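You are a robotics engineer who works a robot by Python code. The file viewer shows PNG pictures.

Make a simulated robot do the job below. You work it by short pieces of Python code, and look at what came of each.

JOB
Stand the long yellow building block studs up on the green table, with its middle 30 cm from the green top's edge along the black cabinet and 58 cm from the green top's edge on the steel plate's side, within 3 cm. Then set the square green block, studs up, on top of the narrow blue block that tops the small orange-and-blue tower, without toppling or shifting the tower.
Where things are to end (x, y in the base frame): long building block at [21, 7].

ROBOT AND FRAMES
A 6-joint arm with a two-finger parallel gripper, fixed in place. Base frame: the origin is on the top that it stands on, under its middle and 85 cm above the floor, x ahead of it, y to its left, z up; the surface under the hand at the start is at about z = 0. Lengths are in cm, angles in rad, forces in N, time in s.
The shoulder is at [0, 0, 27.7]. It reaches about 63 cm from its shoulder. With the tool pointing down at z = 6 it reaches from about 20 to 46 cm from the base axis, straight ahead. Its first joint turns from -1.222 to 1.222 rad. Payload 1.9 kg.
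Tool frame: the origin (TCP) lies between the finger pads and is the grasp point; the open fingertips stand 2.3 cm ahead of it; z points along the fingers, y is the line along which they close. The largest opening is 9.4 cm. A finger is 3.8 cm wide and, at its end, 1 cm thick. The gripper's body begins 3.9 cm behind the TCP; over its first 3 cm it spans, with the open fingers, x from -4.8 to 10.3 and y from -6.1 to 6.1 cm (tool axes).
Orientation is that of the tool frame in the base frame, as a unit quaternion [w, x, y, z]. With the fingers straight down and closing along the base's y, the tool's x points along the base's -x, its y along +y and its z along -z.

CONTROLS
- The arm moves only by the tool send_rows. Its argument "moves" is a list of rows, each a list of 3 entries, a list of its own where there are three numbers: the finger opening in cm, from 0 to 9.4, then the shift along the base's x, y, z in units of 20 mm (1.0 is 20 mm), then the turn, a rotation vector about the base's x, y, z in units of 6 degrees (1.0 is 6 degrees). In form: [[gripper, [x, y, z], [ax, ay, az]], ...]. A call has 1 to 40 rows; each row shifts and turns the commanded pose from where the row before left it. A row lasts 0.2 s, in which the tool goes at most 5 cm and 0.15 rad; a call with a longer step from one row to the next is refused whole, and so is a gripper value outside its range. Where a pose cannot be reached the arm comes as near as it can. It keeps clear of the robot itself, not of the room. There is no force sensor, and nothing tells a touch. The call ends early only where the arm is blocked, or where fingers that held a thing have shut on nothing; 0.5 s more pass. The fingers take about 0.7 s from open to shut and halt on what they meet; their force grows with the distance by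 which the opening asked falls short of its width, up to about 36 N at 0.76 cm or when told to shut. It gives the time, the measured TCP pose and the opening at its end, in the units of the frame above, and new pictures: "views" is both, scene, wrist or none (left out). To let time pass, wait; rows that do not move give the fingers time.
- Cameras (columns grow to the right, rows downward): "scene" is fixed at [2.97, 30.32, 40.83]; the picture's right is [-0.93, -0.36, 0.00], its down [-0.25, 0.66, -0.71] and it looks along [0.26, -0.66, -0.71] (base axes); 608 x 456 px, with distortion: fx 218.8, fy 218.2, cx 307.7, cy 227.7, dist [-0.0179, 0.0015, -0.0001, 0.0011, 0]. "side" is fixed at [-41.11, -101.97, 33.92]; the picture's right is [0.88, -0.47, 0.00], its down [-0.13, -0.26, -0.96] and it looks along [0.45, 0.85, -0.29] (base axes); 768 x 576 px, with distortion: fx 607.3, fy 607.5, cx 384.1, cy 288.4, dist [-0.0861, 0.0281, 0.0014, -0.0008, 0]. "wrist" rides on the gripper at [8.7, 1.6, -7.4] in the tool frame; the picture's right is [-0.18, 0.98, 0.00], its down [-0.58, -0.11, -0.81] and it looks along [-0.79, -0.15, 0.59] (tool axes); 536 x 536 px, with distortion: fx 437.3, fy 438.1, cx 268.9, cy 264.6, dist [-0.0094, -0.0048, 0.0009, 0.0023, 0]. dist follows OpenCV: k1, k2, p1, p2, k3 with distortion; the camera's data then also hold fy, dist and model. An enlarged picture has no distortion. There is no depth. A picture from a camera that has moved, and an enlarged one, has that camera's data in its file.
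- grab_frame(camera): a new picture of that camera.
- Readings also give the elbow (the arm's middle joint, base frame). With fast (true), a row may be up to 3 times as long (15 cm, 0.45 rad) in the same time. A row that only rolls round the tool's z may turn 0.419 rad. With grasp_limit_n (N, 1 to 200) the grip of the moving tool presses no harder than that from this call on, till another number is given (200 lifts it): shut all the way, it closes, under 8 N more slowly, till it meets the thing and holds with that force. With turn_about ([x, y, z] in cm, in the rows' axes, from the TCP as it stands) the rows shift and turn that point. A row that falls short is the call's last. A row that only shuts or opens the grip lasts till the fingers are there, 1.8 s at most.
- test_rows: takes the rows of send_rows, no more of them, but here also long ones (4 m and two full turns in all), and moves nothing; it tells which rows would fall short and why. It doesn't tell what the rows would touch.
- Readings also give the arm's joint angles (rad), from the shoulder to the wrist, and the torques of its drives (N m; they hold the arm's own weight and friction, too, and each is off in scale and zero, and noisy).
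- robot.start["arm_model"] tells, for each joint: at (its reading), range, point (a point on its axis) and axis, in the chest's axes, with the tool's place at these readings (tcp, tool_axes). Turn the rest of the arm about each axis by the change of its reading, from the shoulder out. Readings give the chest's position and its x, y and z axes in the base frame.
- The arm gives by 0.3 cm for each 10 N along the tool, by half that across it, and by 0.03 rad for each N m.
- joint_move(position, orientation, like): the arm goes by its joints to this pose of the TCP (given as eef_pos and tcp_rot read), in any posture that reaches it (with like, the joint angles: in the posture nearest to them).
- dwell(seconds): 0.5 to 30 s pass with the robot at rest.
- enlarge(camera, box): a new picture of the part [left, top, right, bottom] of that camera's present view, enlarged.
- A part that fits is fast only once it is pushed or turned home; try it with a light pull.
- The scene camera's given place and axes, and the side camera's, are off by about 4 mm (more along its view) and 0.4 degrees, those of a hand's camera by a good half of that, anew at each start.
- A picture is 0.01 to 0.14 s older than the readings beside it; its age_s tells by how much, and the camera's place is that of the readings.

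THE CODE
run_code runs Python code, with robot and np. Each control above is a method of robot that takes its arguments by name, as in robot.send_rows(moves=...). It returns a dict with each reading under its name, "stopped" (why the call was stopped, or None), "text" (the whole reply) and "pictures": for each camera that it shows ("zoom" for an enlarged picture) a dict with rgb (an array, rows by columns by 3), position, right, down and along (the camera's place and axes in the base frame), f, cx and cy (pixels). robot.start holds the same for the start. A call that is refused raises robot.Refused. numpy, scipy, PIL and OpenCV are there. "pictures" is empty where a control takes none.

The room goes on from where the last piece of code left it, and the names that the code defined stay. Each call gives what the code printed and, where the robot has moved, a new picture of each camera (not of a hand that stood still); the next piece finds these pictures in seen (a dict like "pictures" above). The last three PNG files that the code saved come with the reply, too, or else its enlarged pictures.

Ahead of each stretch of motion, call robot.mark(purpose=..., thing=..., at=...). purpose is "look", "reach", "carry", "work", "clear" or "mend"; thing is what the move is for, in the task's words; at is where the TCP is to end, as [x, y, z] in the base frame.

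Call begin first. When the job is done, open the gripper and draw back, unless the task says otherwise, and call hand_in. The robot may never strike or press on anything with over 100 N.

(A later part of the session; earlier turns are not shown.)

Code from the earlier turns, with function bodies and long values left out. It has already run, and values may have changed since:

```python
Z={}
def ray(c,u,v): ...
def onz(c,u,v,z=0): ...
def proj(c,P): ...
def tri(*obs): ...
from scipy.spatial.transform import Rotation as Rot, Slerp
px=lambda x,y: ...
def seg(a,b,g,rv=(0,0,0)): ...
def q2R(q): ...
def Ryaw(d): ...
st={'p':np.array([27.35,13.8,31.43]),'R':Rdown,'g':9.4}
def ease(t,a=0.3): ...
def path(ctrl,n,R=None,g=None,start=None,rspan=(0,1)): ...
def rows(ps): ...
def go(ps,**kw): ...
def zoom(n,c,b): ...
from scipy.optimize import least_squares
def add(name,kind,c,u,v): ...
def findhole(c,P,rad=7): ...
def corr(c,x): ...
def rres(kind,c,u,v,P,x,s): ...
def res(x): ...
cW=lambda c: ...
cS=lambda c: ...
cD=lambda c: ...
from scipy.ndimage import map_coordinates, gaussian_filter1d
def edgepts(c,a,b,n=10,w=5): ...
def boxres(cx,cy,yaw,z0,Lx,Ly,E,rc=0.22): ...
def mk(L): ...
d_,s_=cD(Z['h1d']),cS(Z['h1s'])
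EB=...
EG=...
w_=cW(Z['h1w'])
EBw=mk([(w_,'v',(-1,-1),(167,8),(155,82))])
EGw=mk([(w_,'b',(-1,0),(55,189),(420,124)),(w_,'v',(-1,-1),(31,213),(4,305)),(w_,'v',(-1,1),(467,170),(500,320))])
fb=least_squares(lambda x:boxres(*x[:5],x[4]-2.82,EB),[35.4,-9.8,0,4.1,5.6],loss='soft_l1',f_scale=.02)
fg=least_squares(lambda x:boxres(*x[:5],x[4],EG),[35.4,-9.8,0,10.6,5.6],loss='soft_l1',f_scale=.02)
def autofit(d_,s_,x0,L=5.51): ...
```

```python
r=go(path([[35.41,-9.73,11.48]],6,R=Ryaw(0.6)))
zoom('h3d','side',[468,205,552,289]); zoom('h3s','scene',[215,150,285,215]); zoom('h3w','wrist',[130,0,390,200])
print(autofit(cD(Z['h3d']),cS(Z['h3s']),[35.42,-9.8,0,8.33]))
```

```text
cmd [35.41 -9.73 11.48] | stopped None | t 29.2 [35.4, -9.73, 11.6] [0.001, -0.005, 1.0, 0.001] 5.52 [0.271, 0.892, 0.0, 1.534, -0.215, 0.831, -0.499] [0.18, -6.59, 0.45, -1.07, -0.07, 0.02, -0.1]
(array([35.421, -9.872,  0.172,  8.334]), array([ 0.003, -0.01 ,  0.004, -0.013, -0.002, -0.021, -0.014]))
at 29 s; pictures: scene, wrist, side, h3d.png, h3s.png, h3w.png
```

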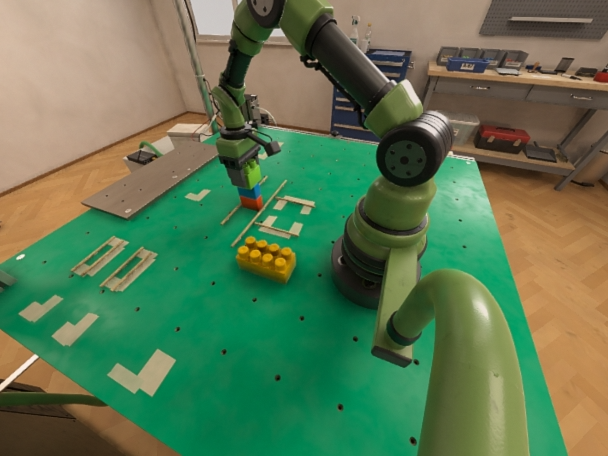

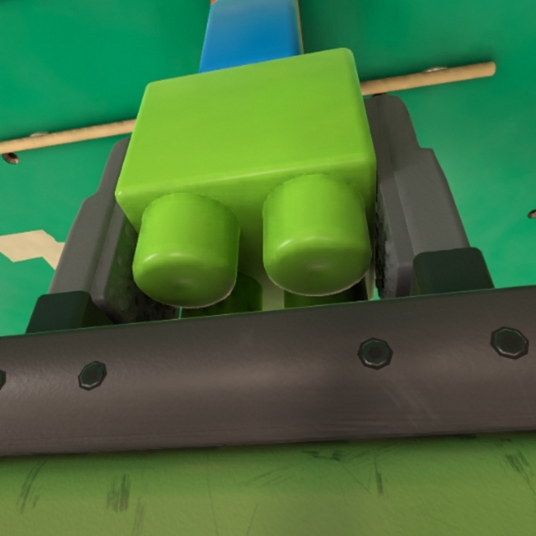

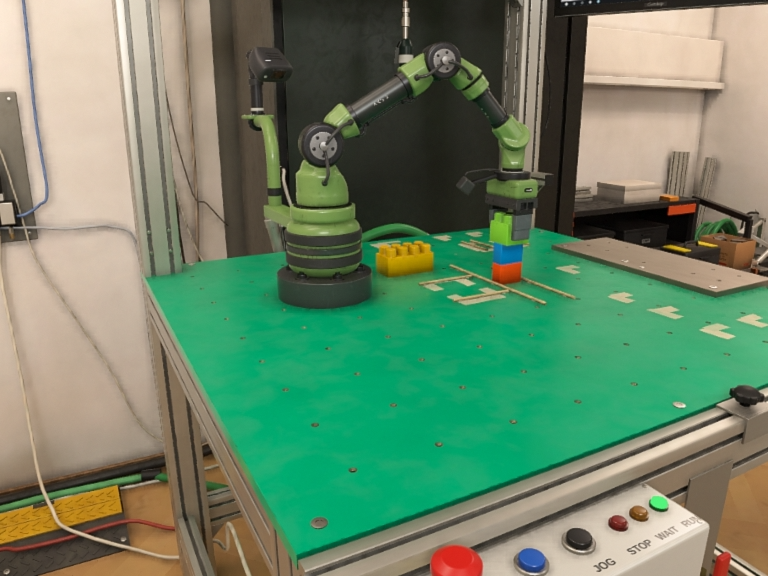

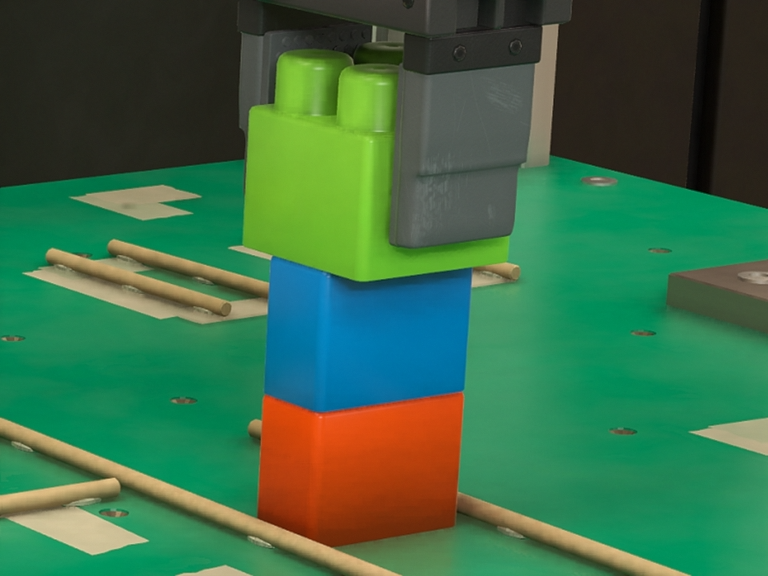

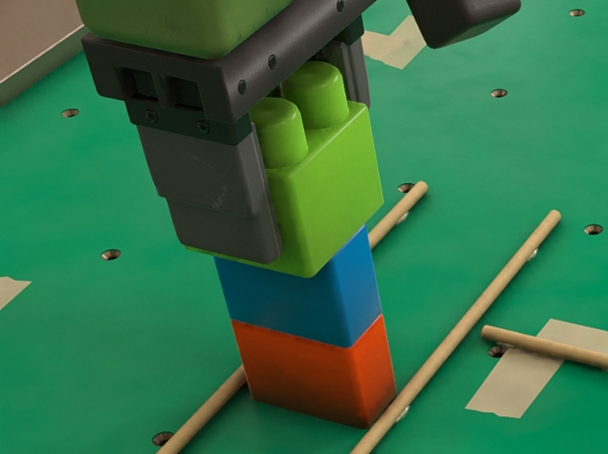

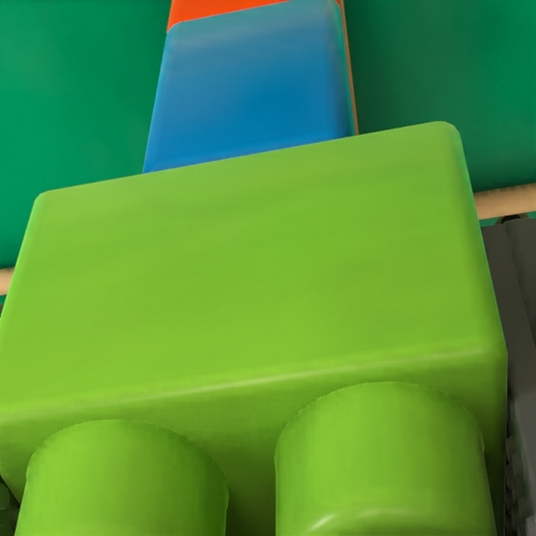

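```python
robot.mark(purpose='clear',thing='square green block',at=[33.5,-9.5,25])
r=go([dict(st,g=9.4)])
zoom('h4d','side',[468,205,552,289]); zoom('h4s','scene',[215,150,285,215])
```

```text
cmd [35.41 -9.73 11.48] | stopped None | t 30.0 [35.49, -9.67, 11.4] [0.001, -0.005, 1.0, 0.001] 9.39 [0.271, 0.895, 0.0, 1.536, -0.215, 0.826, -0.497] [0.38, -7.69, 0.5, -1.63, 0.04, 0.03, -0.12]
at 30 s; pictures: scene, wrist, side, h4d.png, h4s.png
```

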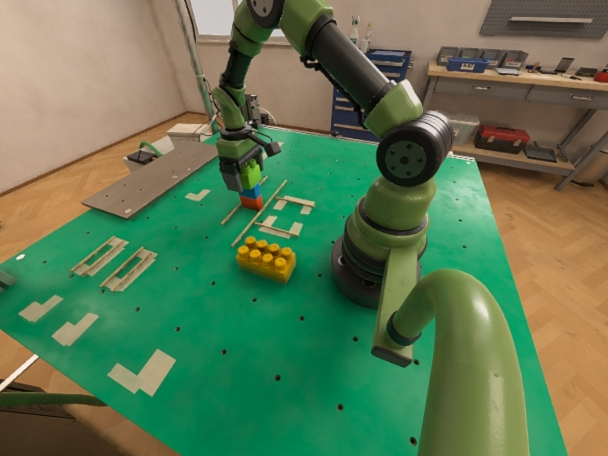

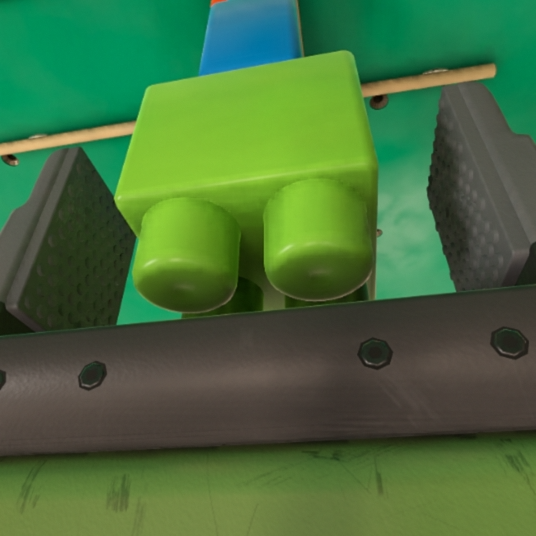

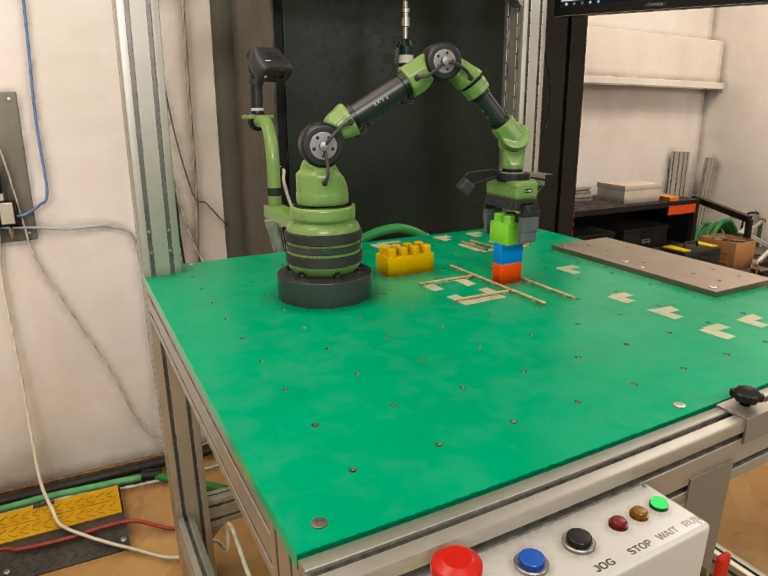

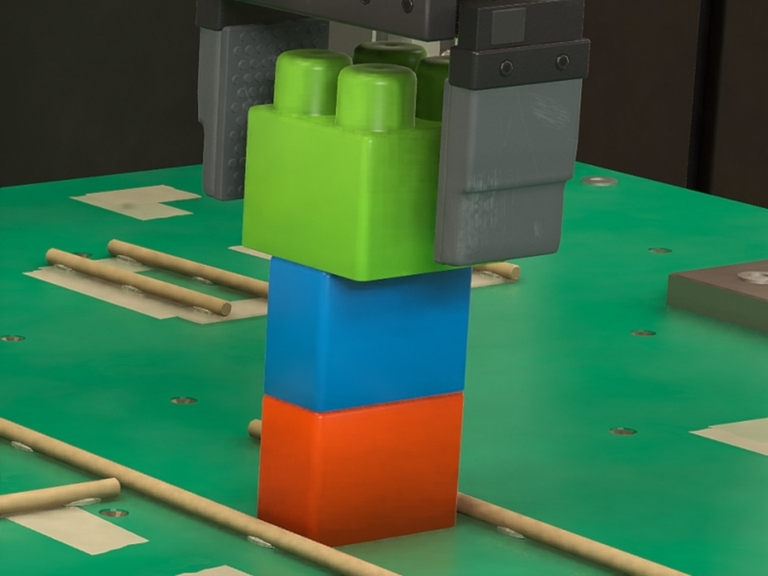

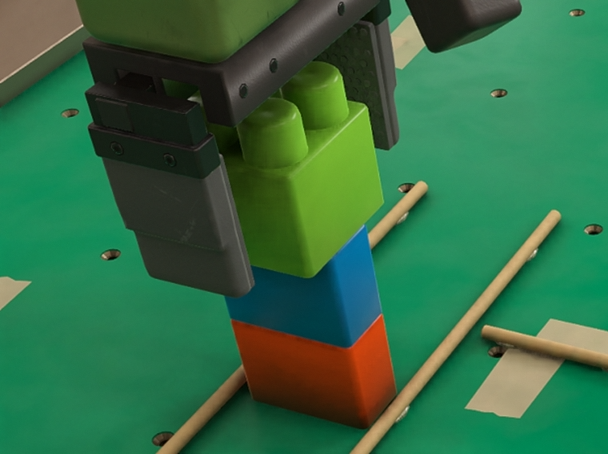

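```python
r=go(path([[35.41,-9.73,21],[33.5,-9.5,25]],9))
zoom('h5d','side',[468,205,552,289]); zoom('h5s','scene',[215,150,285,215]); zoom('y5','scene',[225,228,305,292])
d_,s_=cD(Z['h5d']),cS(Z['h5s'])
print('green',autofit(d_,s_,[35.42,-9.8,0,8.33])[0])
EB=mk([(d_,'v',(-1,1),(271,265),(265,388)),(d_,'v',(1,-1),(472,285),(465,385)),(d_,'b',(-1,0),(270,396),(312,409)),(d_,'b',(0,-1),(330,410),(455,393)),
       (s_,'v',(1,1),(217,268),(229,313)),(s_,'v',(-1,-1),(371,255),(380,308)),(s_,'b',(0,1),(238,320),(340,345)),(s_,'b',(-1,0),(356,341),(377,318))])
f2=least_squares(lambda x:boxres(*x[:5],x[4]-2.82,EB),fb.x,loss='soft_l1',f_scale=.02); print('blue now',f2.x,'before',fb.x)
print('yellow picture change',np.abs(Z['y5']['rgb'].astype(float)-Z['y3']['rgb']).mean())
```

```text
cmd [33.5 -9.5 25. ] | stopped None | t 32.2 [33.49, -9.55, 24.82] [0.002, -0.004, 1.0, 0.001] 9.39 [0.278, 0.548, 0.0, 1.48, -0.365, 1.309, -0.653] [0.7, -6.97, 0.51, -2.71, -0.09, 0.2, -0.18]
green [35.41  -9.855  0.39   8.341]
blue now [35.392 -9.814  0.614  4.186  5.513] before [35.414 -9.8    0.638  4.187  5.514]
yellow picture change 1.4161727625782519
at 32 s; pictures: scene, wrist, side, h5d.png, h5s.png, y5.png
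```

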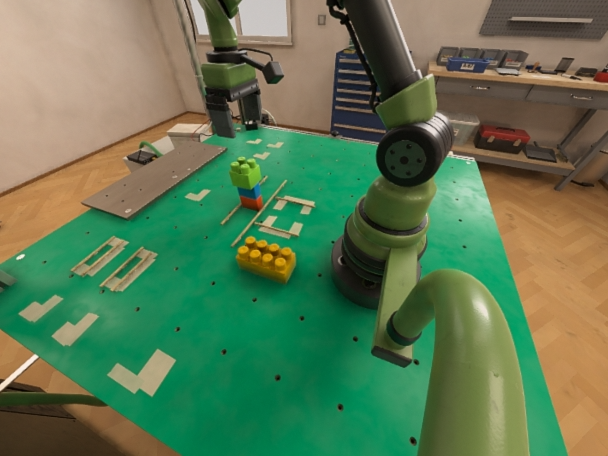

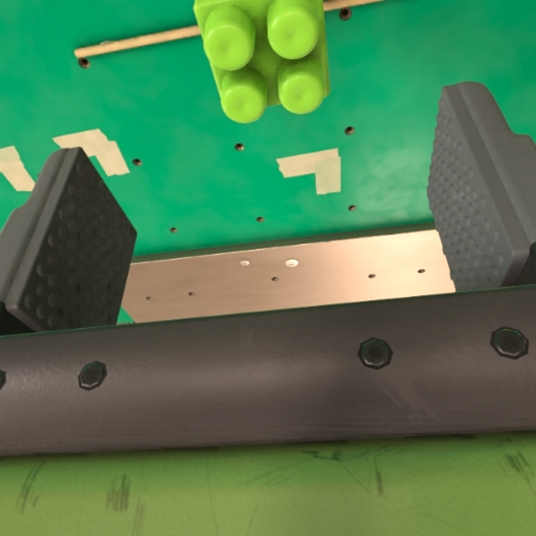

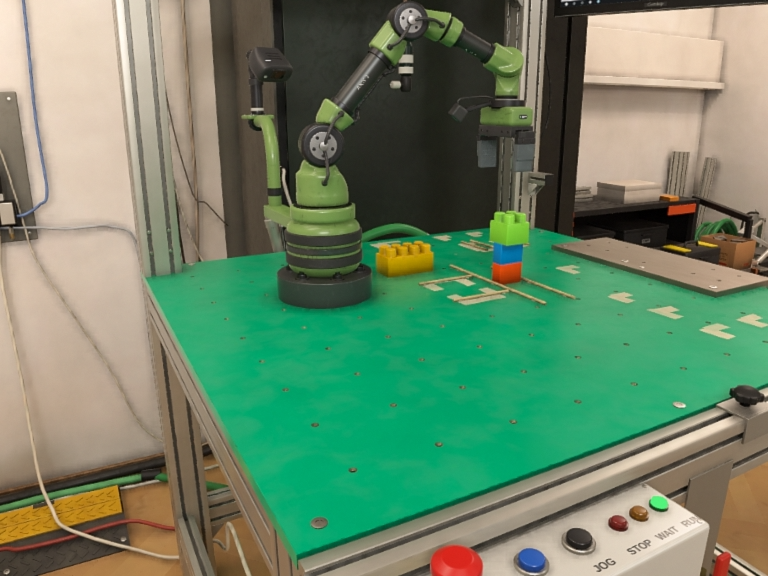

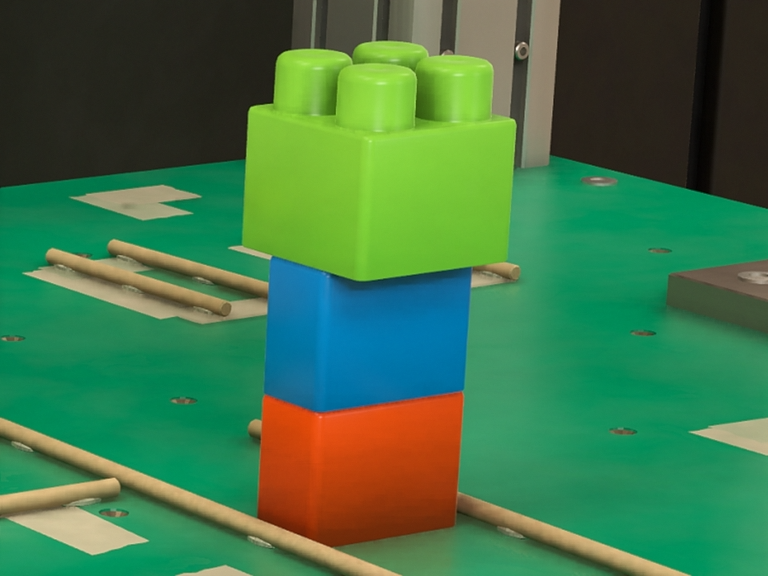

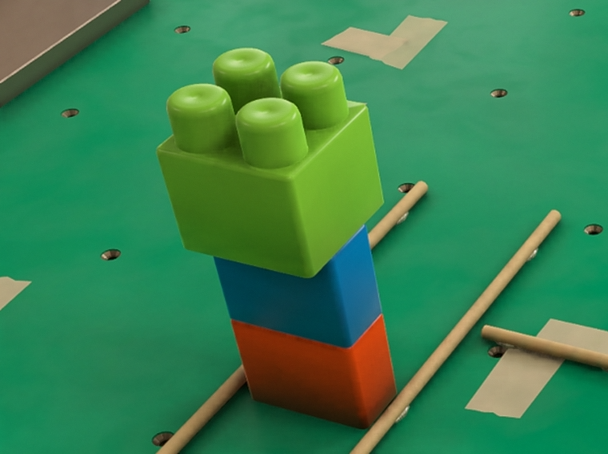

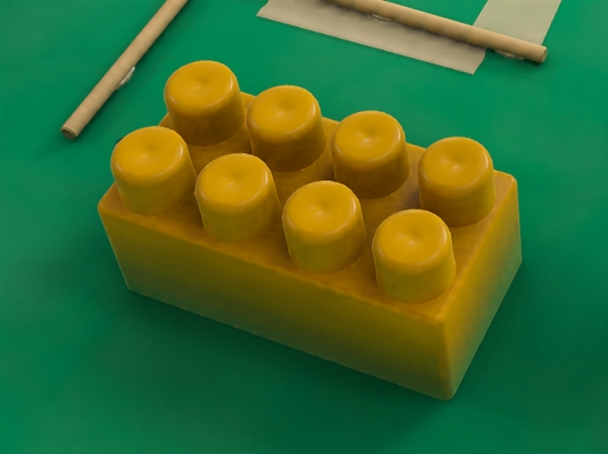

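Request:
hand_in()

```text
Handed in.
```

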